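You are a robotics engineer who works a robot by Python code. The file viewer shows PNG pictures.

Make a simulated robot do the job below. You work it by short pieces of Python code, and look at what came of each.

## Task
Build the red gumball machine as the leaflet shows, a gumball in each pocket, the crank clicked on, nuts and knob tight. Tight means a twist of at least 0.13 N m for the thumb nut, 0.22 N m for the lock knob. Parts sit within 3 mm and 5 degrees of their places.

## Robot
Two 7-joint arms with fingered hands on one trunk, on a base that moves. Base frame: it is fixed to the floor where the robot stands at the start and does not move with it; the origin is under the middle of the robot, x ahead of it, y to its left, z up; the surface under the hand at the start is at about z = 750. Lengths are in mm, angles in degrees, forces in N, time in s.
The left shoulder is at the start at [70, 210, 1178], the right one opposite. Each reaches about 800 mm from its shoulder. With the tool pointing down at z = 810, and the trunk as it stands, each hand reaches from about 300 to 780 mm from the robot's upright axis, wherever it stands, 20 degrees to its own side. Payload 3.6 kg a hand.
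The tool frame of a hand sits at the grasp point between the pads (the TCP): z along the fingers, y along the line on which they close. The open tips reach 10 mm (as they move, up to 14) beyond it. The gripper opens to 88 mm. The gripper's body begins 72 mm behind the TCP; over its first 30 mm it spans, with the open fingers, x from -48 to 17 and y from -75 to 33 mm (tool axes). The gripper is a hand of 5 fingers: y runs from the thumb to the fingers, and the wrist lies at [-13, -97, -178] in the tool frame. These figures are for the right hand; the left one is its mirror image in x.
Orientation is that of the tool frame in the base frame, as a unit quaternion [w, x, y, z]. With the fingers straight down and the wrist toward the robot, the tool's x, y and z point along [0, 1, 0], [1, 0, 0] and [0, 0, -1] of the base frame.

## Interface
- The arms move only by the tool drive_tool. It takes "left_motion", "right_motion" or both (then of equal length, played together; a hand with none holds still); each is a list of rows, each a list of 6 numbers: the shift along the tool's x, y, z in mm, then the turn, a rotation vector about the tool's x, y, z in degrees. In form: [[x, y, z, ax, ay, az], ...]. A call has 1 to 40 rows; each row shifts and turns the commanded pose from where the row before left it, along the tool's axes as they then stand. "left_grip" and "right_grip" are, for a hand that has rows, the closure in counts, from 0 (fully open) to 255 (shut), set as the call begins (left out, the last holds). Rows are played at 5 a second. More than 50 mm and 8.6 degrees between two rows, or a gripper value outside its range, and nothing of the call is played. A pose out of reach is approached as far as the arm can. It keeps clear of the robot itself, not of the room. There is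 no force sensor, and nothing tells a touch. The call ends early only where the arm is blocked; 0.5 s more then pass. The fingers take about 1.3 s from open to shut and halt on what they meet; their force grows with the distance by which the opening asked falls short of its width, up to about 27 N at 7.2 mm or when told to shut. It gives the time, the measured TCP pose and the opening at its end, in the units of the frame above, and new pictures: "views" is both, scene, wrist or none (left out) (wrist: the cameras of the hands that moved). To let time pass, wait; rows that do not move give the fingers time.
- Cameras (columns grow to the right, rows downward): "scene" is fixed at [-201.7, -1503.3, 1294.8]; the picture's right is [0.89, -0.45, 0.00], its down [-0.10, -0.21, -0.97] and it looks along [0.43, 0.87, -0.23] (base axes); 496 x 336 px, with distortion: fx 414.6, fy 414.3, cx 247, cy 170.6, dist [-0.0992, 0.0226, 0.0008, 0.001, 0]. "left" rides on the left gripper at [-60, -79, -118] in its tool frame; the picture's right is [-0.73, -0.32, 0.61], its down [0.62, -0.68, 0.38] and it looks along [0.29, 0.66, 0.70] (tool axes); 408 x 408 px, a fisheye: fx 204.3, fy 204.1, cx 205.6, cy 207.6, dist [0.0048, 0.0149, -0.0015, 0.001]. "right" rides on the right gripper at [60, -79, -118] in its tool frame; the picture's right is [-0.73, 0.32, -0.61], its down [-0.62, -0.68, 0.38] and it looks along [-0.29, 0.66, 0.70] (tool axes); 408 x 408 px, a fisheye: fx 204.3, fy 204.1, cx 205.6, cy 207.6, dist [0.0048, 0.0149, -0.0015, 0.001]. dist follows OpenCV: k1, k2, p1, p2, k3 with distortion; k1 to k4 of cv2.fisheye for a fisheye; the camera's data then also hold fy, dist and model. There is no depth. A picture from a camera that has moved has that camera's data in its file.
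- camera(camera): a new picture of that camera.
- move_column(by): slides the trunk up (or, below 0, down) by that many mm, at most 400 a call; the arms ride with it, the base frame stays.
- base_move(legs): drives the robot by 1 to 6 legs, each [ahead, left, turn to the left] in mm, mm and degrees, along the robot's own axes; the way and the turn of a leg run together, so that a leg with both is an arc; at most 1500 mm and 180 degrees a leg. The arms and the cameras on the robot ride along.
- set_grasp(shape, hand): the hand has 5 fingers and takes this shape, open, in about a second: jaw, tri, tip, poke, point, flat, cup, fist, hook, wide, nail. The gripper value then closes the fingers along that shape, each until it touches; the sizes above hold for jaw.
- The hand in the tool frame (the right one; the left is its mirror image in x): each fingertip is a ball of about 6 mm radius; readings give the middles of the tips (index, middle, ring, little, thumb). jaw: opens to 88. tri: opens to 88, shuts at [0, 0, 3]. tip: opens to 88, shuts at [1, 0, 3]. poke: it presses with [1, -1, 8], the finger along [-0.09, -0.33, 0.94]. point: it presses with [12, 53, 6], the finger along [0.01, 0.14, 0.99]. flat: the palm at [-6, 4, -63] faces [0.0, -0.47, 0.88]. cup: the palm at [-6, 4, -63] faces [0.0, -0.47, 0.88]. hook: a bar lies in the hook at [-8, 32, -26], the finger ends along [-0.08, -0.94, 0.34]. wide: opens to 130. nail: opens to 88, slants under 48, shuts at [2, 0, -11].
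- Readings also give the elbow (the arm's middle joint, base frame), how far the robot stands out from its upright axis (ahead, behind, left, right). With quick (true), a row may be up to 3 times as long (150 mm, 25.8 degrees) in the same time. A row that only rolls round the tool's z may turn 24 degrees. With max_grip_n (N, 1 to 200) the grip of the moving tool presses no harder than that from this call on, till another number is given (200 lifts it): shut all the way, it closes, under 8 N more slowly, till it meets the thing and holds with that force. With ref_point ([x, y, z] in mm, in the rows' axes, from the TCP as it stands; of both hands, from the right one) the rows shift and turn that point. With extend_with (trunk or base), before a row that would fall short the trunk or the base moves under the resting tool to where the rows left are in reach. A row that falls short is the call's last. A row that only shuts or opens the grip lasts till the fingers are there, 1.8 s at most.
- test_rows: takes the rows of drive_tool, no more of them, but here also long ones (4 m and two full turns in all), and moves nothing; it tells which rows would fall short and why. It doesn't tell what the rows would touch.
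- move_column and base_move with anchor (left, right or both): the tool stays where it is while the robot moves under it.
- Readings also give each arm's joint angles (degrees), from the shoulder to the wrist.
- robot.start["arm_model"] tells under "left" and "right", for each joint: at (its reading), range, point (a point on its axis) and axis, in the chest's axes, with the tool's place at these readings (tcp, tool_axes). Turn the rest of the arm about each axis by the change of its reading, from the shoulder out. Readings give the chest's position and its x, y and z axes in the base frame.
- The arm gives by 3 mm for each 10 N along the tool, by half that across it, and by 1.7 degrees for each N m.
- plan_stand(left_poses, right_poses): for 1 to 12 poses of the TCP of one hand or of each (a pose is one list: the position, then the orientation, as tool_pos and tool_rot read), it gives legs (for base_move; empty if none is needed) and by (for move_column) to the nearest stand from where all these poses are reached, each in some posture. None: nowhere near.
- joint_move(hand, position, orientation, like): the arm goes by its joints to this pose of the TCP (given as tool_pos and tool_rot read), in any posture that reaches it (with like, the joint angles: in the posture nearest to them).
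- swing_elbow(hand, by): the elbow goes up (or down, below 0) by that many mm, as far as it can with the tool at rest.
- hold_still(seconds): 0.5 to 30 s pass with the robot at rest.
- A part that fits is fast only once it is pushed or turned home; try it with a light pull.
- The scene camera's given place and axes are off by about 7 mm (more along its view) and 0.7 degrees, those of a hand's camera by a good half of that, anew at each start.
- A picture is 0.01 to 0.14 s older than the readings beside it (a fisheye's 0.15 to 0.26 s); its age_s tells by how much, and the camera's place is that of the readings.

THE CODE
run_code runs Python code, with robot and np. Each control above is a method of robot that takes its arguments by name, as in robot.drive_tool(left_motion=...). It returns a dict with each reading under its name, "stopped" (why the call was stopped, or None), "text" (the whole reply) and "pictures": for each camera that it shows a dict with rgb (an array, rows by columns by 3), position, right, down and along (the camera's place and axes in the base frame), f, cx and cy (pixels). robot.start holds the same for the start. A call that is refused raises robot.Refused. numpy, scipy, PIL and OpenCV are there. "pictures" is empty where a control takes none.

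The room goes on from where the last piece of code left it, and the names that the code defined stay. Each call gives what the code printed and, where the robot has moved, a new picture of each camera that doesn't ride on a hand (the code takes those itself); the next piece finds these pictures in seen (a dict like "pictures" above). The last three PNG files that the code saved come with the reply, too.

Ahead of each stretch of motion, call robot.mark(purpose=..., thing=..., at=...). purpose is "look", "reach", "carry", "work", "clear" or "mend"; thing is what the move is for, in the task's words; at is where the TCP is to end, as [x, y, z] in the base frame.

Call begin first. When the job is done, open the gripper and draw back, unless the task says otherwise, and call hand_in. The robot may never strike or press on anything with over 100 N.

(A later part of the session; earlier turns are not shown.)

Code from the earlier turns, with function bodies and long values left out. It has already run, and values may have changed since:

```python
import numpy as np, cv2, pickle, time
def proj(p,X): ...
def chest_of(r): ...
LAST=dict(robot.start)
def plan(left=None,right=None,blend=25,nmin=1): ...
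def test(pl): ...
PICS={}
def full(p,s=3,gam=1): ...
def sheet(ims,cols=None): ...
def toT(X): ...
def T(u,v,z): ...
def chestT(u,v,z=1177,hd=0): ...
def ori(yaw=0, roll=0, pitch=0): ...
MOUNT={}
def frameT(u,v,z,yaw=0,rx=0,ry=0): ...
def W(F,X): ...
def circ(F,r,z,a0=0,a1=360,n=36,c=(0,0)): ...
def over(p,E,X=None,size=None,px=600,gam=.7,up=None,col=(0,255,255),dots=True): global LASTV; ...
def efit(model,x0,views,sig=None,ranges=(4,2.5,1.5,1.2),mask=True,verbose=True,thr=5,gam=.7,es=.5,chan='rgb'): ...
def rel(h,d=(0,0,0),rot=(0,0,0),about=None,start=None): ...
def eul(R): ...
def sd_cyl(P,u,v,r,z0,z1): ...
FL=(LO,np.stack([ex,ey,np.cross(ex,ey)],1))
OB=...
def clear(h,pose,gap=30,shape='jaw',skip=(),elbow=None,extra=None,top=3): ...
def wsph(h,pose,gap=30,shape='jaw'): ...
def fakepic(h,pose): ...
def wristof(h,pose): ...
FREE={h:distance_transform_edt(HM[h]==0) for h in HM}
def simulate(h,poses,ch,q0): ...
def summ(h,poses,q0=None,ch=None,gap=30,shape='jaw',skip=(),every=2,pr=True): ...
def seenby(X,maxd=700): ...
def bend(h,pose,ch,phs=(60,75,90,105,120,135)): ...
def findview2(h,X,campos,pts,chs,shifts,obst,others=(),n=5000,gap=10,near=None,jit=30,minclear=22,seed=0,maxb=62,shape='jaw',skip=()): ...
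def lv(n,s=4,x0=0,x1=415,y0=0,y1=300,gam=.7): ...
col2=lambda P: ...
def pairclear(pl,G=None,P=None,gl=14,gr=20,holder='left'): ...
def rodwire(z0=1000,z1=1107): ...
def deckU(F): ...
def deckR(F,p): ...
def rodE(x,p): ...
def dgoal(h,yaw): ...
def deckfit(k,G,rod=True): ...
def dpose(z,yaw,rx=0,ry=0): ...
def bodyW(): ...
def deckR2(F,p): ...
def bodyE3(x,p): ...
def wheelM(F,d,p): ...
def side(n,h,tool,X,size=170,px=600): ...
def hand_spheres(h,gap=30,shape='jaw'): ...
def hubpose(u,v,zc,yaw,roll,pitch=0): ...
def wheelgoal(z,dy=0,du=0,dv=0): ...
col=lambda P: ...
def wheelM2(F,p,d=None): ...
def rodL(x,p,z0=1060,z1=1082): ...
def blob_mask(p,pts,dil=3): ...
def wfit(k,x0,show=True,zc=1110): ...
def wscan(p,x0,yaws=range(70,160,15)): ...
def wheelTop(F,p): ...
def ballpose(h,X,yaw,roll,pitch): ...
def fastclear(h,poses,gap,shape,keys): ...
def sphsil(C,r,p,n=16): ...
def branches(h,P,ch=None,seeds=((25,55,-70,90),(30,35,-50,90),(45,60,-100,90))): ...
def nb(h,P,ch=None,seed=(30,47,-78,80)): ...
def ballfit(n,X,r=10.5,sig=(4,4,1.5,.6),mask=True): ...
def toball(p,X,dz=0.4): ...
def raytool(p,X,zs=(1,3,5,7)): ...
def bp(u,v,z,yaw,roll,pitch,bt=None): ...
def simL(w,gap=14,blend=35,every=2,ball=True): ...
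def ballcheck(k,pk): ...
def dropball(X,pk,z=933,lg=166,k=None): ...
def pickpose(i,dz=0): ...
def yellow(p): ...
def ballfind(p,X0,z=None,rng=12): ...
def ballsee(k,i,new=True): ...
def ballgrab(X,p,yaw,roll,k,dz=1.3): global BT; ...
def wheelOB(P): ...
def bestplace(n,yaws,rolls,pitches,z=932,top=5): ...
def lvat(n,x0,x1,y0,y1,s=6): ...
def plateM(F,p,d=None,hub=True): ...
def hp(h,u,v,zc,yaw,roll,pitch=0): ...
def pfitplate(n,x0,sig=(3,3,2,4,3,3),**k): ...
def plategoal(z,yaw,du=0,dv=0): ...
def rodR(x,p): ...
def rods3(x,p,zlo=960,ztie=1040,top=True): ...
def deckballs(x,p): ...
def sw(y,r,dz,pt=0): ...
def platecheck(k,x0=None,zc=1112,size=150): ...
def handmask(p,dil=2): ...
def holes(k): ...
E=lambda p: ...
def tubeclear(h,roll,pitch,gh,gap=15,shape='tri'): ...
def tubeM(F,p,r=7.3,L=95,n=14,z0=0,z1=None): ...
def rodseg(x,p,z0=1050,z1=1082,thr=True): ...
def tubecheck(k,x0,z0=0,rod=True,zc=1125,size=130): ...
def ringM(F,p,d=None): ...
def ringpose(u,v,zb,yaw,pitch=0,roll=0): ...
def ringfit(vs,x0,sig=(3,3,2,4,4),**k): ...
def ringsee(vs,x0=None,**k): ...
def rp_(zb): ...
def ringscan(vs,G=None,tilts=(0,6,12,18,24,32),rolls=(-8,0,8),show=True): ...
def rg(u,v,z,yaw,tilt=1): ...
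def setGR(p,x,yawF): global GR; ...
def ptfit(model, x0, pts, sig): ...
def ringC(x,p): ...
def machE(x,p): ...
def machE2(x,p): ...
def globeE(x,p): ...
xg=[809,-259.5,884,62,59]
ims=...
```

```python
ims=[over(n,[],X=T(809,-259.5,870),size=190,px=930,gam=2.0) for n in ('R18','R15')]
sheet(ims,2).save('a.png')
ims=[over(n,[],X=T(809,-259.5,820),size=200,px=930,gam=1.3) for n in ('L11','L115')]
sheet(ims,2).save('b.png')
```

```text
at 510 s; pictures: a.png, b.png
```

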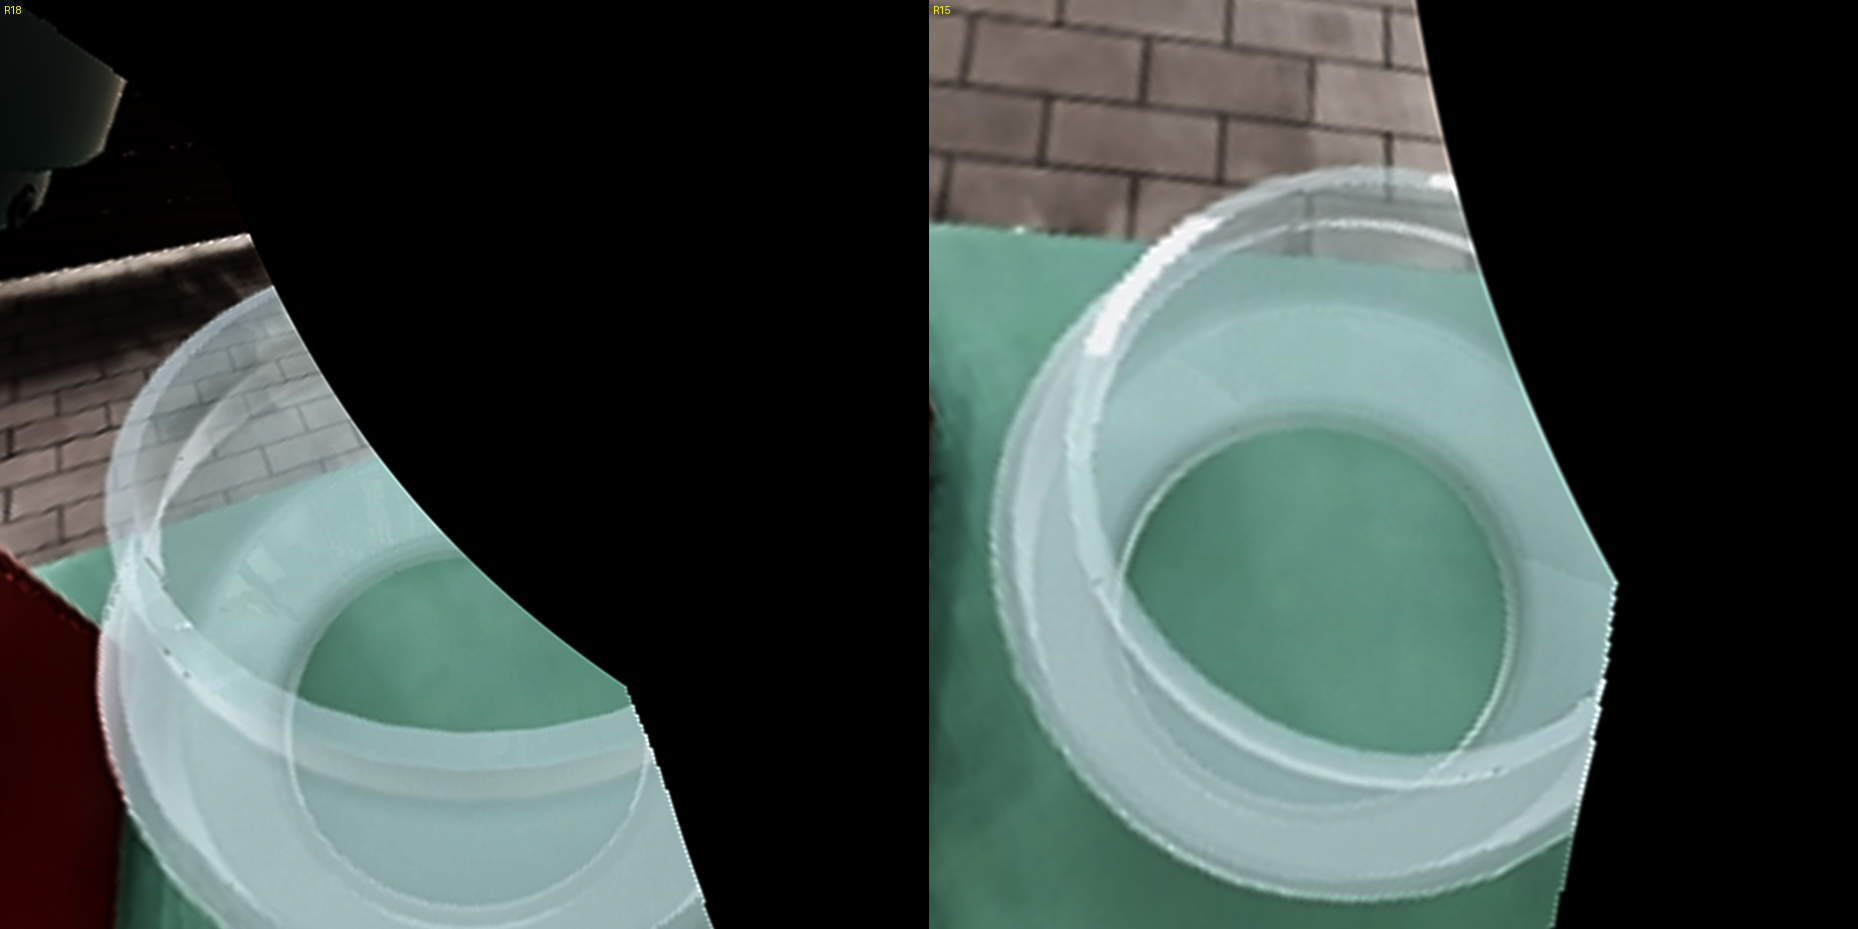

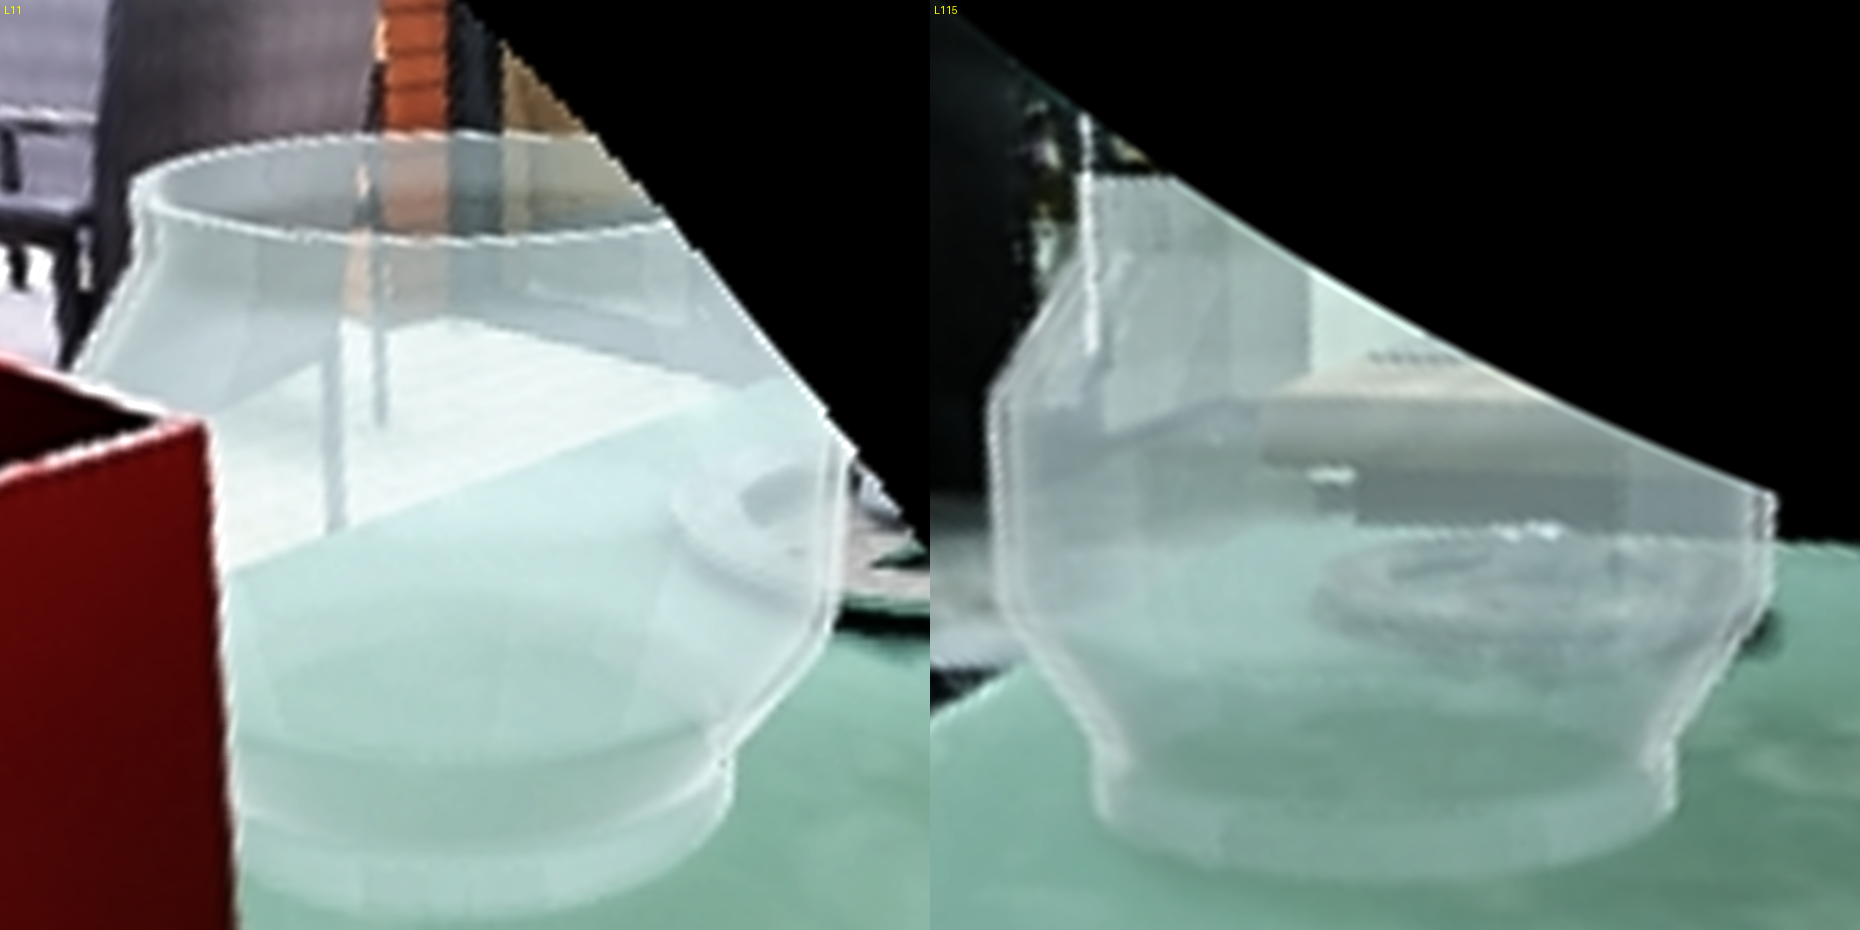

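```python
print([k for k in PICS][:120])
ks=[k for k in ('R19','R20','L20','R21','L21','R22','L22','R23','L23','R24','L24') if k in PICS]
sheet([full(PICS[k],1).resize((470,470)) for k in ks],4).save('a.png')
for k in ks: print(k,toT(PICS[k]['toolb'][0]).round(),eul(PICS[k]['toolb'][1]))
print(list(PICS['R20'].keys()))
```

```text
['L0', 'R0', 'S0', 'lf0', 'lf1', 'lf2', 'L1', 'R1', 'S1', 'L2', 'R2', 'L3', 'R3', 'L4', 'R4', 'L5', 'R5', 'L6', 'L7', 'L8', 'L9', 'L10', 'L11', 'R11', 'L12', 'R12', 'L13', 'R13', 'L14', 'R15', 'L15', 'R16', 'R17', 'L17', 'R18', 'L18', 'R19', 'L19', 'R20', 'R21', 'L21', 'S21', 'R22', 'L22', 'R23', 'L23', 'R24', 'L24', 'R25', 'L25', 'R26', 'L26', 'R27', 'L27', 'R28', 'L28', 'R29', 'L29', 'R30', 'L30', 'R31', 'L32', 'L33', 'L34', 'L35', 'R35', 'L36', 'R36', 'L37', 'R37', 'L38', 'R38', 'L39', 'R39', 'R40', 'L40', 'S40', 'R41', 'L41', 'R42', 'R43', 'R44', 'L44', 'R45', 'L45', 'R46', 'L46', 'R47', 'L47', 'R48', 'L48', 'R49', 'R50', 'R51', 'R52', 'R53', 'R54', 'L55', 'R55', 'L56', 'R56', 'L57', 'R57', 'L58', 'R58', 'L59', 'R59', 'L60', 'R60', 'L61', 'R61', 'L62', 'R62', 'L63', 'R63', 'L64', 'R64', 'L65', 'R65', 'L66']
R19 [ 788. -114.  896.] [ 98.6   0.1 -12. ]
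R20 [ 707.   -1. 1207.] [ 13.1  -1.6 -14.2]
R21 [ 560.    1. 1206.] [ 13.2  -2.1 -14.3]
L21 [ 534.  217. 1115.] [-54.9  -0.2  -0. ]
R22 [556.   0. 908.] [  7.   -3.  -15.7]
L22 [532. 216. 915.] [-55.   -0.1  -0.1]
R23 [560.  -1. 849.] [  7.3  -2.8 -16.2]
L23 [532. 216. 915.] [-55.   -0.1  -0.1]
R24 [559.  -1. 918.] [  7.3  -2.8 -16.1]
L24 [532. 216. 916.] [-55.   -0.1  -0.1]
['position', 'right', 'down', 'along', 'f', 'cx', 'cy', 'fy', 'dist', 'model', 'age_s', 'rgb', 'cam', 'tool', 'cmd', 'q', 'tips', 'name', 'raw', 'd', 'tool0', 'toolb']
at 510 s; pictures: a.png
```

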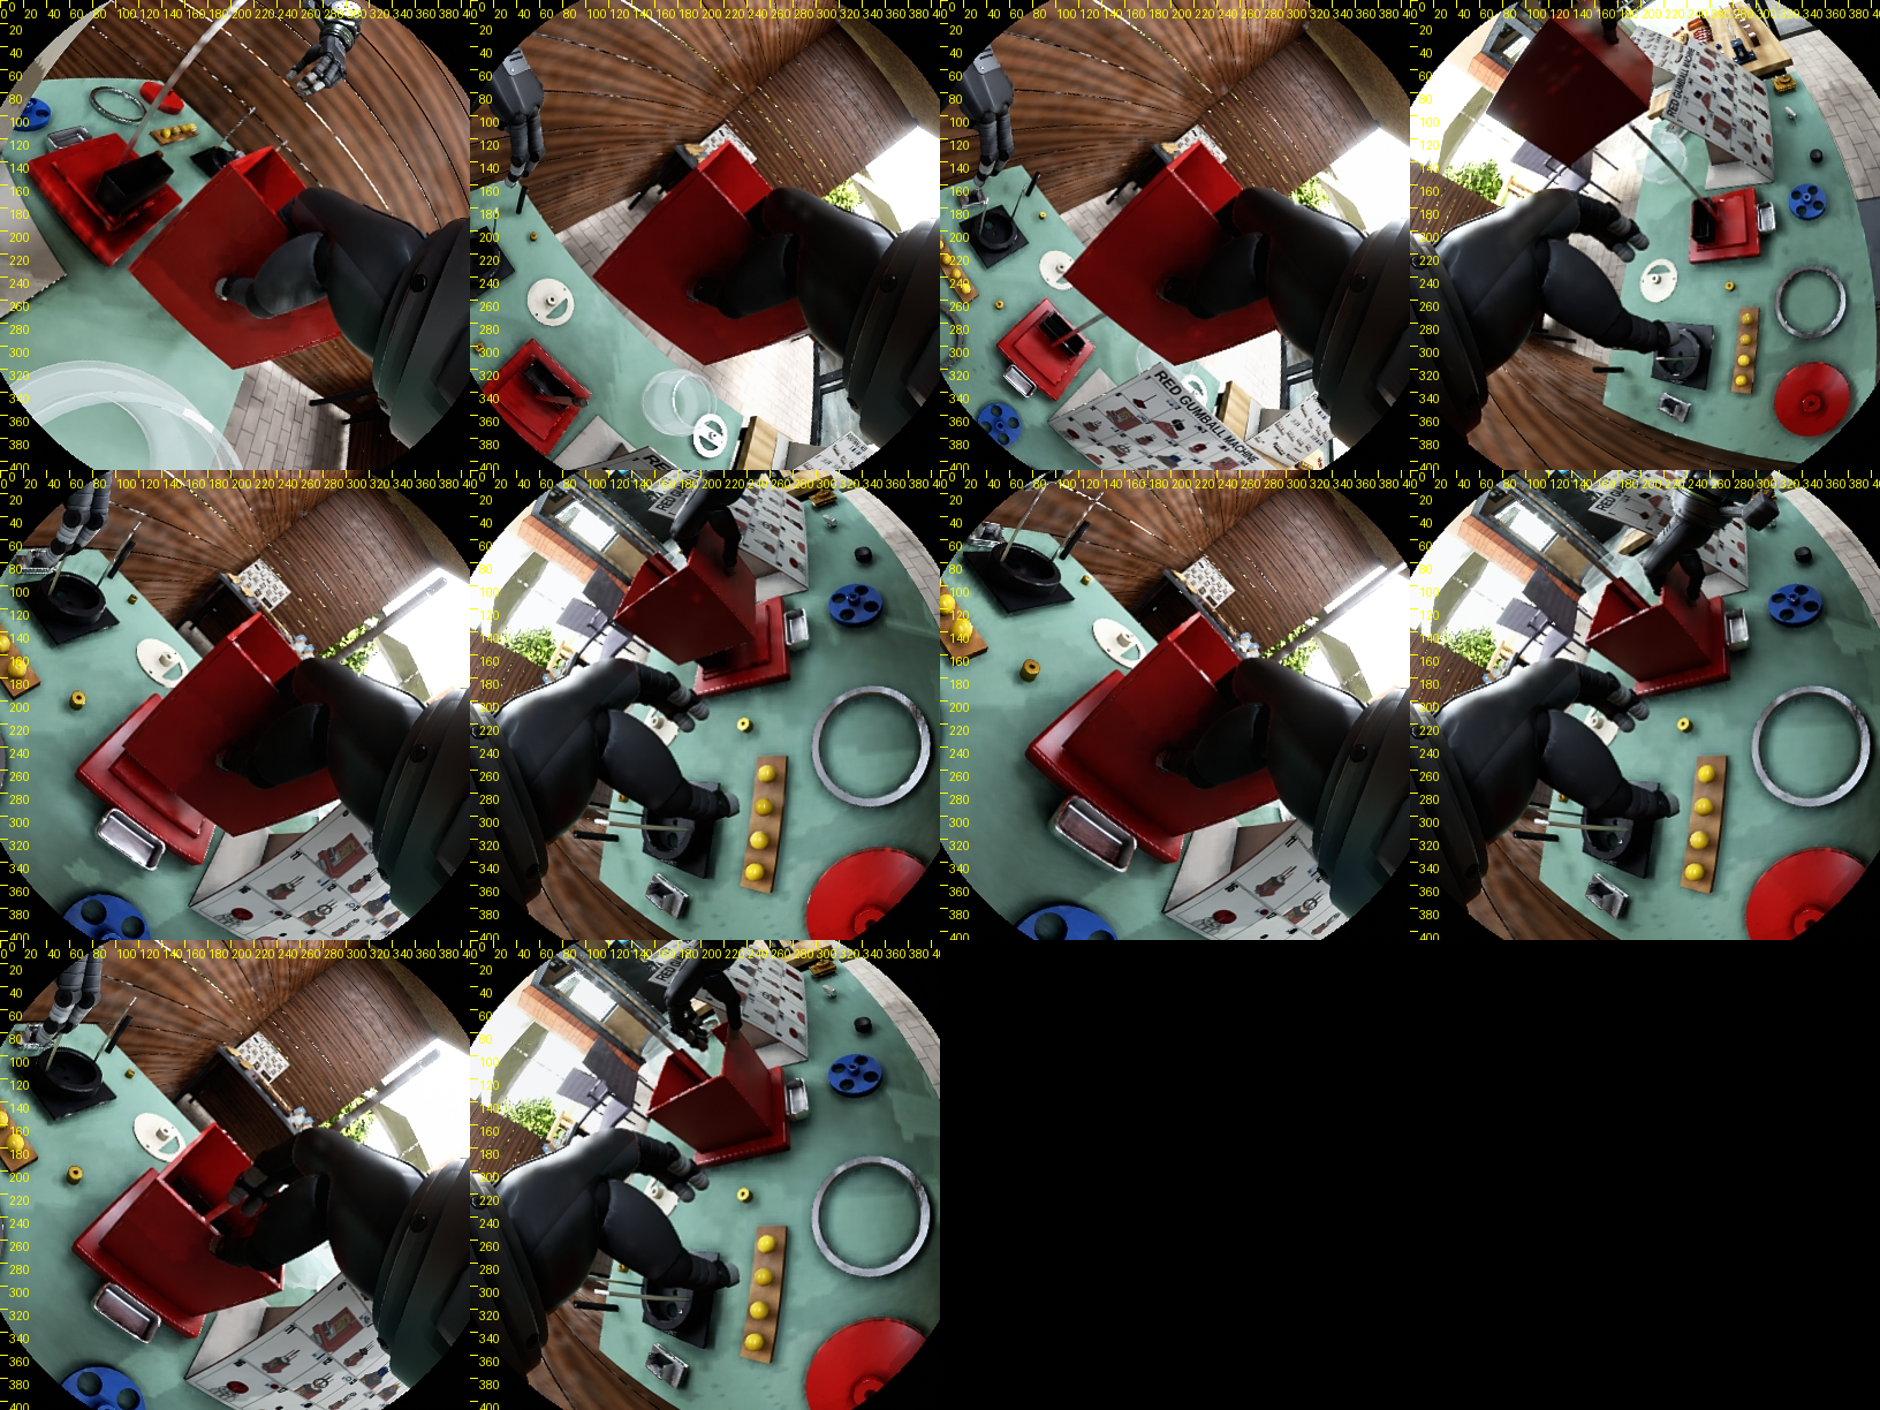

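```python
for k in ('R18','R19','R20','R23'): print(k,toT(PICS[k]['toolb'][0]).round(),eul(PICS[k]['toolb'][1]),PICS[k]['tips'])
def conesil(F,r0,z0,r1,z1,p,n=8,m=.12):
    q=F[1].T@(p['position']-F[0]); d=np.hypot(q[0],q[1]); az=np.arctan2(q[1],q[0]); k=(r1-r0)/(z1-z0); rc=r0+k*(q[2]-z0)
    if abs(rc)>=d*.97: return []
    h=np.arccos(rc/d); out=[]
    for s in (-1,1):
        a=az+s*h; A=np.array([r0*np.cos(a),r0*np.sin(a),z0]); B=np.array([r1*np.cos(a),r1*np.sin(a),z1]); out.append(W(F,A+np.linspace(m,1-m,n)[:,None]*(B-A)))
    return out
DG=[130,64,4,83,14,45,64]  # H, top ro, wall, belly R, neck h, corner depth, bottom ro
def globeM(F,p,d=None,top=True,bot=True,sil=True):
    H,ro,t,Rb,hn,hc,rb=d if d is not None else DG
    q=F[1].T@(p['position']-F[0]); a=np.degrees(np.arctan2(q[1],q[0])); D=np.hypot(q[0],q[1]); E=[]
    if top: E+=[circ(F,ro,H,n=64),circ(F,ro-t,H,n=64)] if abs(q[2]-H)>.35*D else [circ(F,ro-t/2,H,n=64)]
    if bot:
        if q[2]>1.2*D: E+=[circ(F,rb-t,0,a+70,a+290,40)]
        else: E+=[circ(F,rb,0,a-70,a+70,30)]
    if sil:
        pr=[(rb,0),(rb,hn),(Rb,hc),(Rb,H-hc),(ro,H-hn),(ro,H)]
        if abs(q[2]-H/2)<.6*D:
            for (r0,z0),(r1,z1) in zip(pr[:-1],pr[1:]): E+=conesil(F,r0,z0,r1,z1,p,n=4 if z1-z0<20 else 9)
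        elif D>Rb+5: E+=[circ(F,Rb,H-hc if q[2]>H/2 else hc,a-45,a+45,20)][:0]
    return E
vs=['R18','R15','L11','L115']
xg=efit(lambda x,p:globeM(frameT(x[0],x[1],751),p,x[2:]),[809,-259.5]+DG,vs,sig=[3,3,3,2,.7,2,2,3,2],ranges=(3,2,1.5,1.2),thr=3)
ims=[over(n,globeM(frameT(xg[0],xg[1],751),PICS[n],xg[2:]),X=T(809,-259.5,830),size=220,px=800,gam=1.5) for n in vs]
sheet(ims,2).save('a.png')
```

```text
R18 [ 787. -139.  842.] [91.1  0.4 -0.1] [[5.4, 3.9, 4.7], [-5.3, 3.5, 2.7], [-22.5, 0.4, 0.2], [-34.7, 0.7, -10.4], [1.8, -6.0, 1.8]]
R19 [ 788. -114.  896.] [ 98.6   0.1 -12. ] [[6.3, 3.7, 4.5], [-9.4, 2.7, 3.3], [-22.5, 0.4, 0.2], [-34.9, 1.7, -10.9], [2.5, -6.6, 2.0]]
R20 [ 707.   -1. 1207.] [ 13.1  -1.6 -14.2] [[5.4, 2.6, 4.0], [-8.8, 2.9, 3.7], [-22.5, 2.4, 0.9], [-35.5, 3.8, -10.0], [-0.6, -8.4, 2.2]]
R23 [560.  -1. 849.] [  7.3  -2.8 -16.2] [[4.4, 3.1, 3.0], [-9.9, 3.1, 2.6], [-22.5, 2.4, 0.9], [-35.2, 4.6, -10.0], [0.5, -8.4, 1.6]]
x [ 810.5 -259.8  131.4   65.4    5.4   83.7   14.2   45.2   63.9] 
 sd [0.1 0.1 0.1 0.2 0.2 0.3 0.6 0.8 0.2] 
 {'R18': (46, 0.21), 'R15': (99, 0.25), 'L11': (97, 0.24), 'L115': (89, 0.27)}
at 510 s; pictures: a.png
```

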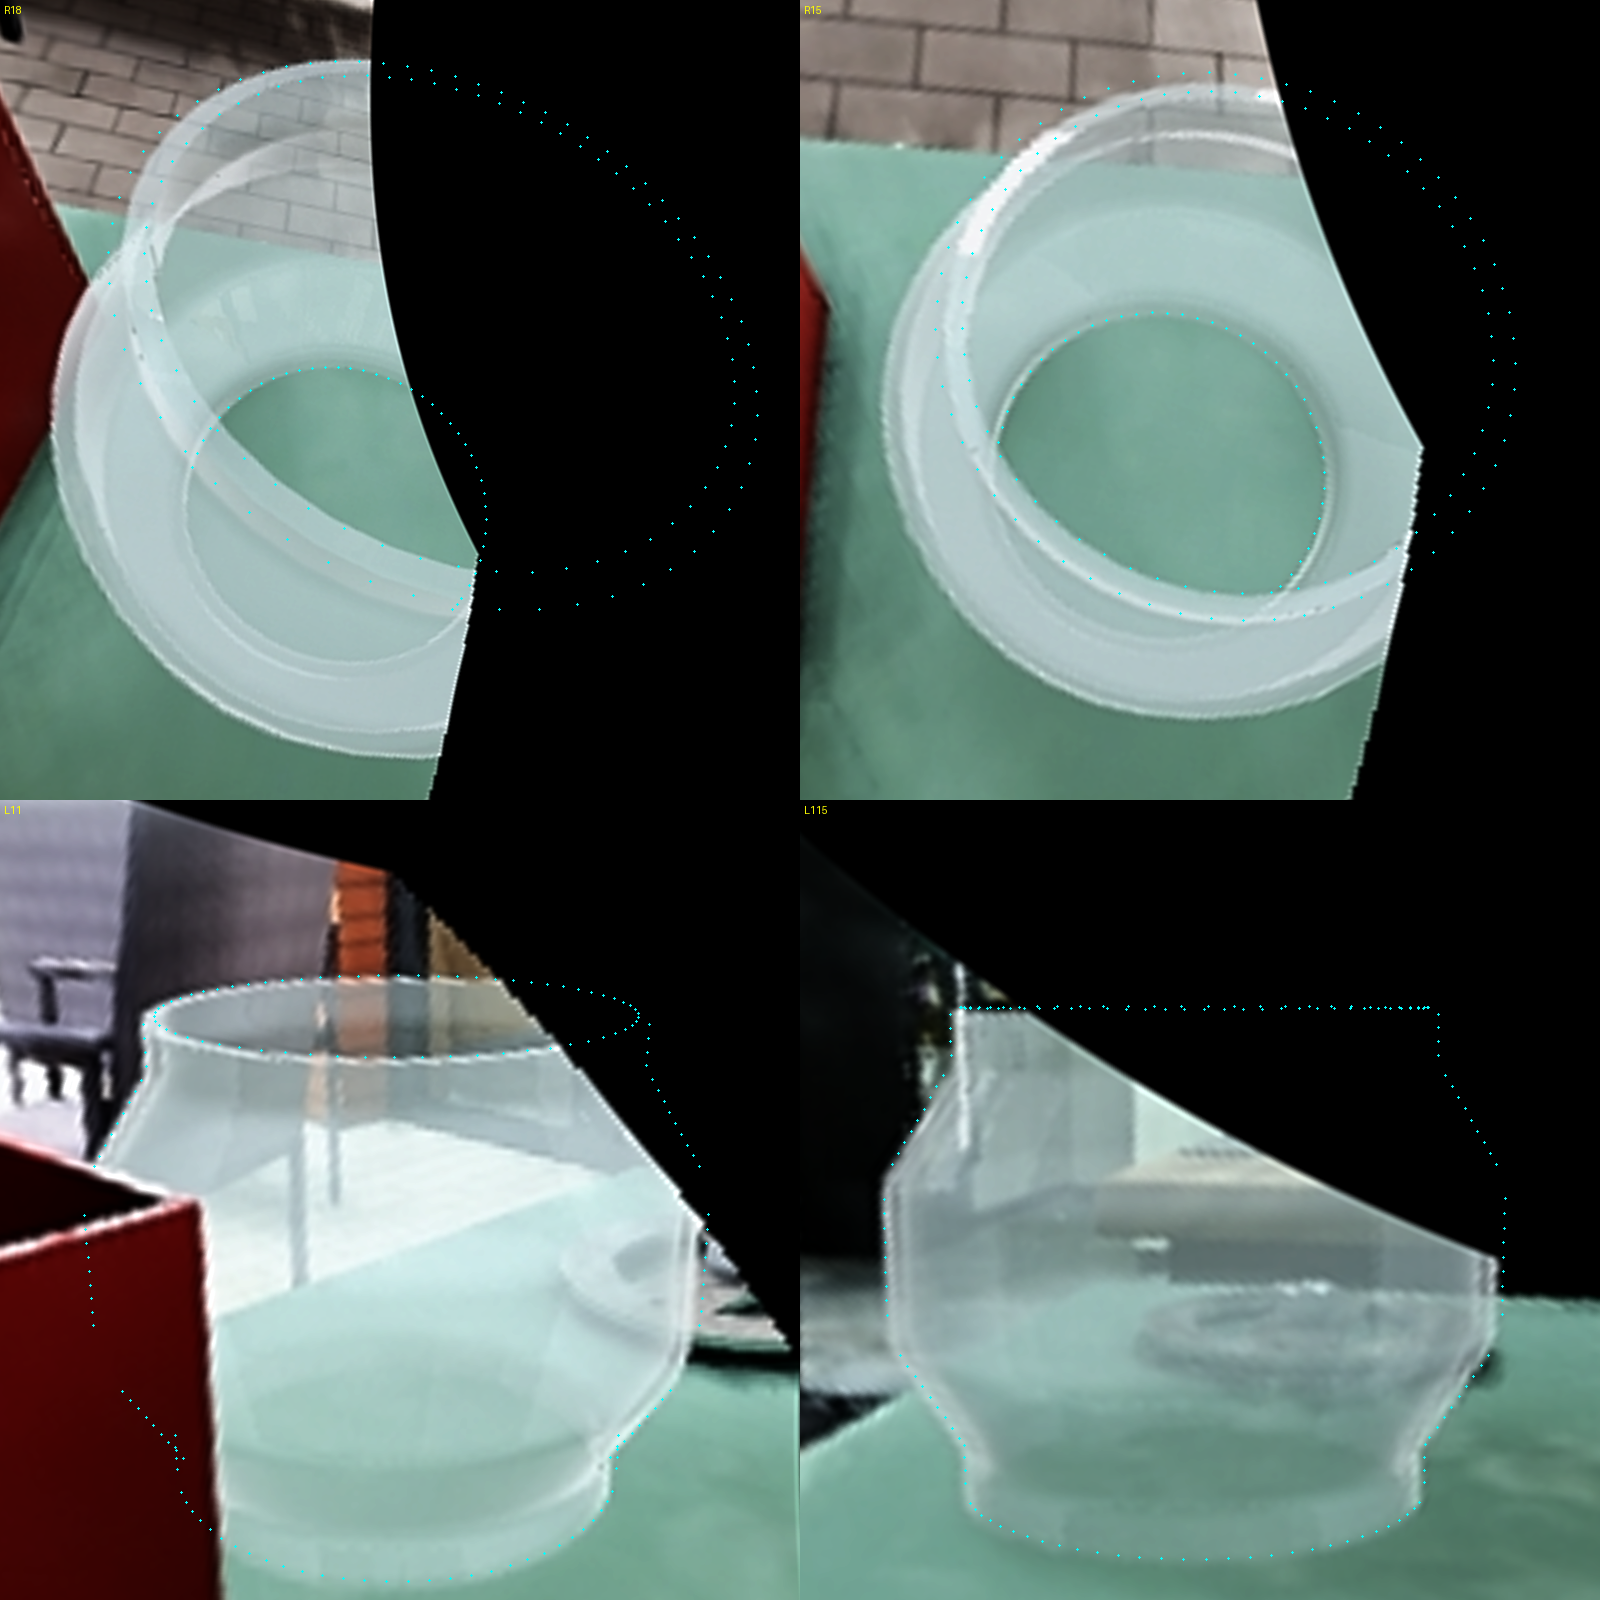

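```python
DG=[131,64.3,4.2,83.2,14.2,45,63.9]; gC=np.array([810.2,-259.8])
print(list(OB))
```

```text
['table', 'wall', 'leaf', 'strut', 'rod', 'base', 'body', 'globe', 'lid', 'balls', 'knob', 'nut1', 'wood', 'leaf2', 'chute', 'mech', 'crank', 'deck', 'ties', 'wheel', 'spacer']
at 510 s; pictures: none, as the robot has not moved
```

```python
def armclear(h,poses,S,keys=('leaf','strut','rod','ties','wall','leaf2')):
    best={}
    for i,(ps,s) in enumerate(zip(poses,S)):
        Wp=wristof(h,ps); E=T(*s[-3:]); t=np.linspace(0,1,12); X=Wp+t[:,None]*(E-Wp); r=61-8*np.sin(np.pi*t)
        for k in keys:
            v=float((OB[k](X)-r).min())
            if k not in best or v<best[k][0]: best[k]=(round(v),i)
    return sorted([(v,k) for k,v in best.items()])[:4]
def ggrasp(c,z0,yaw,pitch=5,depth=48,r=79,xo=-11,roll=0):
    # right hand; globe centre lies at tool x=xo
    R0=ori(yaw); p=T(c[0],c[1],z0+DG[0]-depth)-R0[:,1]*np.sqrt(r*r-xo*xo)-R0[:,0]*xo
    return p,ori(yaw,roll,pitch)
P=ggrasp(gC,751,90); print(toT(P[0]),toT(wristof('right',P)),eul(P[1]))
print(toT(wristof('right',ggrasp(gC,751,90,0))))
q0=LAST['right_joint angles']
for cz in (1392,1300,1250,1200):
  for cu in (184,):
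    ch=chestT(cu,-94,cz)
    for yaw in (60,75,90,105):
        P=ggrasp(gC,751,yaw); S=simulate('right',[P]*3,ch,q0)
        print(cz,cu,yaw,bend('right',P,ch),S[-1].round(0),armclear('right',[P],S[-1:])[:2],clear('right',P,top=2,gap=66,skip=('globe',)))
```

```text
[ 799.2 -338.   834. ] [ 811.8 -419.1 1019.6] [90.  0.  5.]
[ 811.8 -434.9 1011.8]
1392 184 60 (199, 615) [  54.   10. -140.    5.    9.   46.   82.   14.  501. -366. 1220.] [((32, 0), 'leaf'), ((74, 0), 'strut')] [(53, 'leaf'), (71, 'table')]
1392 184 75 (199, 648) [  58.   17. -123.   19.  -12.   47.   73.   42.  492. -341. 1202.] [((41, 0), 'leaf'), ((94, 0), 'strut')] [(68, 'strut'), (71, 'table')]
1392 184 90 (199, 682) [  57.   14. -118.   10.  -19.   55.   62.   68.  504. -387. 1234.] [((70, 0), 'leaf'), ((118, 0), 'strut')] [(71, 'table'), (87, 'strut')]
1392 184 105 (199, 715) [  58.   12. -120.    9.  -20.   63.   52.   99.  510. -380. 1240.] [((86, 0), 'leaf'), ((140, 0), 'strut')] [(71, 'table'), (124, 'strut')]
1300 184 60 (36, 564) [  62.   35.  -95.   52.  117.  -39.  -63.    0.  488. -456. 1171.] [((19, 0), 'leaf'), ((71, 0), 'strut')] [(53, 'leaf'), (71, 'table')]
1300 184 75 (199, 600) [  69.   16. -144.   19.    4.   55.   76.    0.  524. -374. 1172.] [((39, 0), 'leaf'), ((92, 0), 'strut')] [(68, 'strut'), (71, 'table')]
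1300 184 90 (199, 637) [  65.   13. -123.    8.  -18.   67.   67.   33.  524. -386. 1179.] [((52, 0), 'leaf'), ((110, 0), 'strut')] [(71, 'table'), (87, 'strut')]
1300 184 105 (199, 672) [  67.   12. -128.    9.  -16.   72.   56.   61.  529. -380. 1188.] [((66, 0), 'leaf'), ((129, 0), 'strut')] [(71, 'table'), (124, 'strut')]
1250 184 60 (36, 541) [  66.   40.  -93.   63.  109.  -42.  -52.    0.  481. -483. 1145.] [((11, 0), 'leaf'), ((68, 0), 'strut')] [(53, 'leaf'), (71, 'table')]
1250 184 75 (54, 578) [  83.   25. -142.   43.   -5.   46.   82.    0.  533. -417. 1191.] [((49, 0), 'leaf'), ((94, 0), 'strut')] [(68, 'strut'), (71, 'table')]
1250 184 90 (199, 616) [  70.   14. -128.    9.  -16.   72.   70.   15.  533. -388. 1154.] [((42, 0), 'leaf'), ((105, 0), 'strut')] [(71, 'table'), (87, 'strut')]
1250 184 105 (199, 653) [  72.   13. -132.   10.  -15.   75.   58.   42.  538. -383. 1164.] [((54, 0), 'leaf'), ((122, 0), 'strut')] [(71, 'table'), (124, 'strut')]
1200 184 60 (37, 521) [  67.   45.  -87.   71.  101.  -48.  -44.    0.  473. -501. 1110.] [((-5, 0), 'leaf'), ((61, 0), 'strut')] [(53, 'leaf'), (71, 'table')]
1200 184 75 (53, 560) [  73.   37.  -96.   54.  121.  -56.  -73.    0.  502. -468. 1122.] [((12, 0), 'leaf'), ((76, 0), 'strut')] [(68, 'strut'), (71, 'table')]
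1200 184 90 (199, 599) [  80.   17. -142.   21.   -5.   70.   72.    0.  542. -380. 1126.] [((28, 0), 'leaf'), ((98, 0), 'strut')] [(71, 'table'), (87, 'strut')]
1200 184 105 (199, 637) [  83.   17. -146.   25.   -4.   70.   60.   25.  542. -356. 1110.] [((19, 0), 'leaf'), ((104, 0), 'strut')] [(71, 'table'), (124, 'strut')]
at 510 s; pictures: none, as the robot has not moved
```

```python
print([(j['range']) for j in robot.start['arm_model']['right']['joints']] if 'joints' in robot.start['arm_model']['right'] else robot.start['arm_model']['right'].keys())
mC=np.array([622,-9.6])
for cu in (184,214):
  ch=chestT(cu,-94,1400)
  for yaw in (0,15,25,35,50):
    for z0 in (1122,913):
        P=ggrasp(mC,z0,yaw); S=simulate('right',[P]*4,ch,q0)
        print(cu,yaw,z0,bend('right',P,ch),S[-1].round(0),nb('right',P,ch,(30,47,-78,80)) and nb('right',P,ch)[0], fastclear('right',[P],50,'jaw',['ties','rod','leaf']).round())
for cz in (1350,1325,1300):
    ch=chestT(214,-94,cz)
    for yaw in (55,62,70):
        P=ggrasp(gC,751,yaw); S=simulate('right',[P]*3,ch,q0)
        print(cz,yaw,bend('right',P,ch),S[-1].round(0),armclear('right',[P],S[-1:])[:2],clear('right',P,top=2,gap=66,skip=('globe',)))
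```

```text
dict_keys(['at', 'range', 'point', 'axis', 'slides', 'tcp', 'tool_axes'])
184 0 1122 (77, 361) [ -17.  -22.  -53.  130.  -49.  -80.   21.   89.  191. -169. 1131.] (73, -80, 122) [[140.  95. 217.]]
184 0 913 (66, 422) [ -10.  -22.  -40.  102.  -41.  -79.   31.    0.  226. -173. 1123.] (-40, -80, 32) [[37. 27. 92.]]
184 15 1122 (68, 332) [ -17.  -22.  -49.  134.  -40.  -80.    4.   83.  189. -170. 1131.] (64, -80, 106) [[138.  95. 210.]]
184 15 913 (59, 397) [  -8.  -15.  -39.  108.  -27.  -79.   16.    0.  233. -210. 1108.] (27, -80, 100) [[25. 27. 80.]]
184 25 1122 (61, 320) [  98.   15.  -98.  127.   60.  -80.   92.    0.  553. -357. 1437.] (60, -80, 91) [[136.  96. 206.]]
184 25 913 (54, 387) [  -6.  -10.  -38.  111.  -16.  -80.    7.    0.  245. -235. 1100.] (16, -80, 69) [[18. 27. 72.]]
184 35 1122 (53, 314) [  90.   21.  -92.  128.   58.  -79.   75.    0.  548. -389. 1401.] (58, -79, 75) [[134.  96. 202.]]
184 35 913 (47, 382) [  18.   14.  -59.  112.    8.  -80.   29.    0.  362. -356. 1117.] (16, -76, 46) [[10. 27. 65.]]
184 50 1122 (42, 319) [  77.   27.  -79.  127.   60.  -79.   48.    0.  531. -421. 1340.] (61, -77, 49) [[131.  96. 198.]]
184 50 913 (34, 386) [  24.   20.  -60.  111.   23.  -73.   16.    0.  387. -389. 1136.] (28, -66, 31) [[-2. 27. 58.]]
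214 0 1122 (79, 344) [ -24.  -22.  -59.  133.  -55.  -80.   20.   83.  185. -168. 1142.] (75, -80, 128) [[140.  95. 217.]]
214 0 913 (68, 408) [ -16.  -22.  -42.  105.  -44.  -78.   31.    0.  226. -174. 1127.] (-43, -80, 33) [[37. 27. 92.]]
214 15 1122 (71, 313) [ -24.  -22.  -55.  138.  -46.  -80.    3.   78.  183. -169. 1142.] (66, -80, 113) [[138.  95. 210.]]
214 15 913 (63, 382) [ -14.  -15.  -41.  112.  -30.  -78.   16.    0.  231. -209. 1112.] (29, -80, 111) [[25. 27. 80.]]
214 25 1122 (64, 299) [ 102.   12. -101.  131.   61.  -79.   99.    0.  582. -344. 1458.] (61, -80, 99) [[136.  96. 206.]]
214 25 913 (58, 370) [ -11.   -9.  -40.  115.  -19.  -80.    8.    0.  249. -241. 1101.] (20, -79, 86) [[18. 27. 72.]]
214 35 1122 (56, 292) [  94.   19.  -95.  133.   58.  -79.   83.    0.  580. -380. 1418.] (58, -79, 83) [[134.  96. 202.]]
214 35 913 (51, 364) [  27.   20.  -73.  116.   10.  -80.   44.    0.  426. -384. 1139.] (11, -80, 47) [[10. 27. 65.]]
214 50 1122 (44, 294) [  81.   27.  -84.  132.   59.  -78.   56.    0.  565. -420. 1358.] (59, -79, 55) [[131.  96. 198.]]
214 50 913 (39, 366) [  21.   21.  -61.  116.   20.  -75.   18.    0.  400. -394. 1129.] (24, -69, 33) [[-2. 27. 58.]]
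1350 55 (26, 556) [  56.   36.  -98.   56.  114.  -28.  -56.    0.  501. -462. 1200.] [((23, 0), 'leaf'), ((69, 0), 'strut')] [(45, 'leaf'), (69, 'strut')]
1350 62 (35, 571) [  73.   24. -144.   48.    9.   28.   77.    0.  549. -416. 1243.] [((49, 0), 'leaf'), ((77, 0), 'strut')] [(57, 'leaf'), (71, 'table')]
1350 70 (47, 588) [  69.   21. -144.   35.    7.   40.   73.    0.  547. -398. 1223.] [((56, 0), 'leaf'), ((90, 0), 'strut')] [(67, 'strut'), (71, 'table')]
1325 55 (25, 541) [  59.   39.  -98.   63.  109.  -29.  -49.    0.  499. -478. 1190.] [((21, 0), 'leaf'), ((69, 0), 'strut')] [(45, 'leaf'), (69, 'strut')]
1325 62 (33, 556) [  78.   27. -146.   56.    7.   25.   79.    0.  553. -429. 1245.] [((51, 0), 'leaf'), ((77, 0), 'strut')] [(57, 'leaf'), (71, 'table')]
1325 70 (44, 575) [  75.   25. -143.   45.    3.   36.   76.    0.  552. -418. 1228.] [((59, 0), 'leaf'), ((90, 0), 'strut')] [(67, 'strut'), (71, 'table')]
1300 55 (25, 527) [  60.   42.  -95.   68.  102.  -32.  -43.    0.  494. -492. 1175.] [((18, 0), 'leaf'), ((67, 0), 'strut')] [(45, 'leaf'), (69, 'strut')]
1300 62 (33, 543) [  63.   40.  -99.   62.  116.  -35.  -60.    0.  506. -481. 1180.] [((28, 0), 'leaf'), ((74, 0), 'strut')] [(57, 'leaf'), (71, 'table')]
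1300 70 (42, 562) [  80.   27. -143.   53.   -1.   34.   79.    0.  554. -432. 1229.] [((60, 0), 'leaf'), ((90, 0), 'strut')] [(67, 'strut'), (71, 'table')]
at 510 s; pictures: none, as the robot has not moved
```

```python
print(robot.start['arm_model']['right']['range'])
print(toT(PICS['L22']['position']),toT(PICS['L158']['position']))
```

```text
[[-66.0, 170.0], [-23.0, 147.0], [-147.0, 147.0], [2.0, 144.0], [-164.0, 164.0], [-81.0, 81.0], [-172.0, 172.0]]
[ 439.3  244.1 1026. ] [ 450.8  -22.2 1014. ]
at 510 s; pictures: none, as the robot has not moved
```

```python
OB['ring']=lambda P:sd_cyl(P,622,-9.6,68.5,903,914)
Fm=frameT(622,-9.6,0)
pts=np.vstack([circ(Fm,66,915,n=12),circ(Fm,64,1122,n=12),circ(Fm,83,980,n=12)])
chs=[chestT(184,-94,1395)]
VL=findview2('left',T(622,-9.6,1000),T(560,200,1010),pts,chs,[np.zeros(3),np.array([0,0,-85.])],[lambda P:sd_cyl(P,622,-9.6,100,900,1300)],n=9000,gap=24,jit=50,shape='tip',maxb=68,near=hp('left',602,133,900,-45,0))
```

```text
52 tcp [676. 120. 978.] eul [-57. -10. -49.] (27, 'obst') cam [ 553.  206. 1007.] px [307. 152.] [(533, array([60., 56., 60.]))]
54 tcp [672. 157. 970.] eul [-69.  31. -18.] (37, 'obst') cam [ 543.  226. 1015.] px [194.  88.] [(459, array([23., 23., 40.]))]
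54 tcp [671. 138. 990.] eul [-58.  22. -34.] (28, 'obst') cam [ 537.  208. 1018.] px [253. 106.] [(465, array([35., 30., 41.]))]
61 tcp [663. 144. 954.] eul [-69.  -9. -39.] (41, 'obst') cam [ 564.  251. 1004.] px [263. 134.] [(559, array([67., 68., 74.]))]
64 tcp [684. 145. 985.] eul [-55.  19. -47.] (44, 'obst') cam [551. 221. 986.] px [275. 107.] [(513, array([55., 49., 54.]))]
at 510 s; pictures: none, as the robot has not moved
```

```python
PV=VL[1]
wl=[rel('left',(-6,2,22))+(12,),(T(560,110,985),ori(-45,15,-16)),PV]
GY=60
Pg=ggrasp(gC,751,GY); print(toT(Pg[0]))
Ppre=(Pg[0]+np.array([0,0,175.]),Pg[1])
wr=[(T(720,-200,1075),ori(48,0,-25)),Ppre]
pl=plan(left=wl,right=wr,blend=25); print(len(pl['left']))
SL=summ('left',pl['left'],gap=24,shape='tip',skip=('balls',),every=2); SR=summ('right',pl['right'],gap=28,shape='tip',every=2)
print(armclear('left',pl['left'],SL),armclear('right',pl['right'],SR)); print(min(pairclear(pl))); print(test(pl))
print(clear('right',Ppre,gap=88,top=3))
```

```text
[ 761.6 -322.   834. ]
12
left
[[  22.5   46.7  -80.4  116.7  -23.2  -56.7   82.2    0.2  343.6  318.1 1181. ]
 [  24.1   52.1  -81.2  121.6  -22.1  -54.5   78.8    0.   341.   339.  1202.2]
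 [  27.6   62.6  -83.5  123.6  -23.7  -41.2   73.     0.   331.   373.4 1246.5]
 [  31.    71.4  -84.7  122.8  -26.6  -26.2   67.8    0.   317.5  395.9 1286.9]
 [  32.1   70.5  -79.8  111.6  -35.4   -8.7   67.2    0.2  323.8  394.  1286.1]
 [  21.9   63.3  -58.8   96.1  -45.3   13.1   61.8    0.   324.5  377.2 1249.9]
 [  21.7   60.9  -55.8   91.7  -45.2   18.6   57.7    0.   328.8  370.9 1241.1]]
[((2, 0), 'wheel'), ((6, 0), 'deck'), ((11, 0), 'ring'), ((21, 0), 'spacer'), ((22, 0), 'body')]
right
[[  15.    35.3  -45.6  108.5   16.8  -16.    15.3    0.   339.9 -466.4 1144.1]
 [  32.3   46.5  -58.5  106.8   34.8  -18.4   15.6    0.1  387.6 -511.3 1206.4]
 [  54.    52.5  -79.   101.2   62.1  -16.9    3.     0.2  424.9 -532.  1273.5]
 [  65.    52.   -90.4   93.2   89.2  -20.8  -21.     0.   444.3 -529.6 1302.3]
 [  66.2   49.2  -89.8   83.5   99.7  -31.8  -35.1    0.   455.8 -519.2 1302.4]
 [  67.3   44.8  -89.8   71.8  103.7  -42.4  -44.5    0.   472.  -501.4 1300.3]
 [  67.6   43.4  -90.    68.4  104.3  -44.9  -46.7    0.   476.7 -495.6 1299.5]]
[((42, 0), 'leaf'), ((78, 0), 'ties'), ((113, 0), 'rod'), ((114, 11), 'globe'), ((115, 0), 'spacer')]
[((74, 7), 'wall'), ((124, 0), 'ties'), ((134, 0), 'rod'), ((216, 0), 'leaf')] [((77, 0), 'leaf'), ((164, 0), 'ties'), ((199, 0), 'rod'), ((222, 10), 'strut')]
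(154, 999)
12 rows: every row is in reach
left fingertips at the last pose, as now bent (base frame): [[582.0, 356.0, 981.0], [561.0, 377.0, 1005.0], [564.0, 386.0, 1017.0], [568.0, 392.0, 1026.0], [563.0, 386.0, 973.0]]
right fingertips at the last pose, as now bent (base frame): [[829.0, -30.0, 1004.0], [832.0, -51.0, 1049.0], [845.0, -55.0, 1055.0], [854.0, -57.0, 1061.0], [821.0, -69.0, 1007.0]]
every row is in reach
left fingertips at the last pose, as now bent (base frame): [[582.0, 356.0, 981.0], [561.0, 377.0, 1005.0], [564.0, 386.0, 1017.0], [568.0, 392.0, 1026.0], [563.0, 386.0, 973.0]]
right fingertips at the last pose, as now bent (base frame): [[829.0, -30.0, 1004.0], [832.0, -51.0, 1049.0], [845.0, -55.0, 1055.0], [854.0, -57.0, 1061.0], [821.0, -69.0, 1007.0]]
[(104, 'globe'), (118, 'leaf'), (140, 'strut')]
at 510 s; pictures: scene
```

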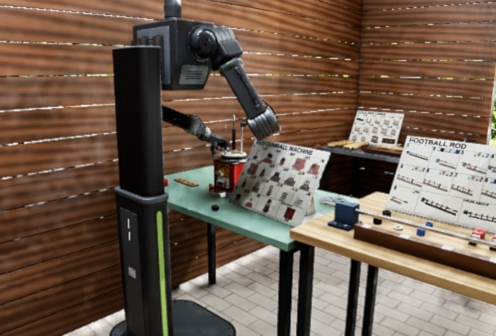

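```python
ch=chest_of(LAST); qL=LAST['left_joint angles']
def vis(h,pose,pts):
    q=proj(fakepic(h,pose),pts); ok=(q.min(1)>3)&(q.max(1)<404); qi=np.clip(q,0,407).astype(int); return float((ok&(FREE[h][qi[:,1],qi[:,0]]>2)).mean())
for yaw in (-50,-60,-70):
  for roll,pitch in ((0,-10),(10,-10),(0,-25),(10,-25)):
    R=ori(yaw,roll,pitch); c=T(535,215,1030); P=(c-R@MOUNT['left'][0],R)
    pl_=plan(left=[rel('left',(-6,2,22))+(12,),(T(560,110,985),ori(-45,5,-16)),P]); S=simulate('left',pl_['left'],ch,qL)
    print(yaw,roll,pitch,toT(P[0]).round(),vis('left',P,pts[:12]),vis('left',P,pts[12:24]),vis('left',P,pts[24:]),S[-1].round(0),S[:,5].max().round(),S[:,9].max().round(),round(float((sd_cyl(wsph('left',P,24,'tip')[:,:3],622,-9.6,84,900,1300)-wsph('left',P,24,'tip')[:,3]).min())))
```

```text
-50 0 -10 [644. 179. 928.] 1.0 0.16666666666666666 1.0 [  63.   61. -113.   87.   -0.   11.   65.    0.  397.  371. 1304.] 11.0 398.0 79
-50 10 -10 [657. 190. 940.] 1.0 0.16666666666666666 0.75 [  59.   64. -106.   91.   -4.    3.   58.    0.  382.  378. 1304.] 3.0 398.0 88
-50 0 -25 [659. 161. 956.] 1.0 0.5 1.0 [  25.   61.  -61.   85.  -24.   22.   73.    0.  335.  370. 1243.] 22.0 398.0 70
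-50 10 -25 [668. 169. 968.] 1.0 0.5 1.0 [  19.   62.  -54.   90.  -31.   17.   70.    0.  322.  373. 1242.] 17.0 398.0 75
-60 0 -10 [636. 160. 928.] 1.0 0.4166666666666667 1.0 [  68.   58. -121.   85.    0.   18.   61.    0.  416.  361. 1311.] 18.0 398.0 56
-60 10 -10 [650. 169. 940.] 1.0 0.4166666666666667 1.0 [  65.   62. -114.   90.   -4.   10.   55.    0.  399.  371. 1310.] 10.0 398.0 64
-60 0 -25 [647. 140. 956.] 1.0 0.6666666666666666 1.0 [  34.   60.  -73.   83.  -21.   29.   68.    0.  357.  367. 1253.] 29.0 399.0 44
-60 10 -25 [658. 146. 968.] 1.0 0.75 1.0 [  28.   62.  -64.   88.  -27.   24.   64.    0.  341.  372. 1250.] 24.0 399.0 49
-70 0 -10 [625. 144. 928.] 0.8333333333333334 0.5 0.8333333333333334 [  71.   55. -125.   84.   -3.   24.   59.    0.  431.  352. 1314.] 24.0 399.0 36
-70 10 -10 [640. 149. 940.] 1.0 0.6666666666666666 1.0 [  68.   59. -118.   89.   -7.   16.   54.    0.  413.  364. 1314.] 16.0 399.0 42
-70 0 -25 [633. 122. 956.] 0.9166666666666666 1.0 0.75 [  43.   59.  -84.   82.  -19.   36.   64.    0.  377.  363. 1261.] 36.0 399.0 22
-70 10 -25 [644. 126. 968.] 1.0 1.0 0.75 [  36.   61.  -74.   86.  -25.   31.   60.    0.  360.  369. 1257.] 31.0 399.0 26
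at 510 s; pictures: none, as the robot has not moved
```

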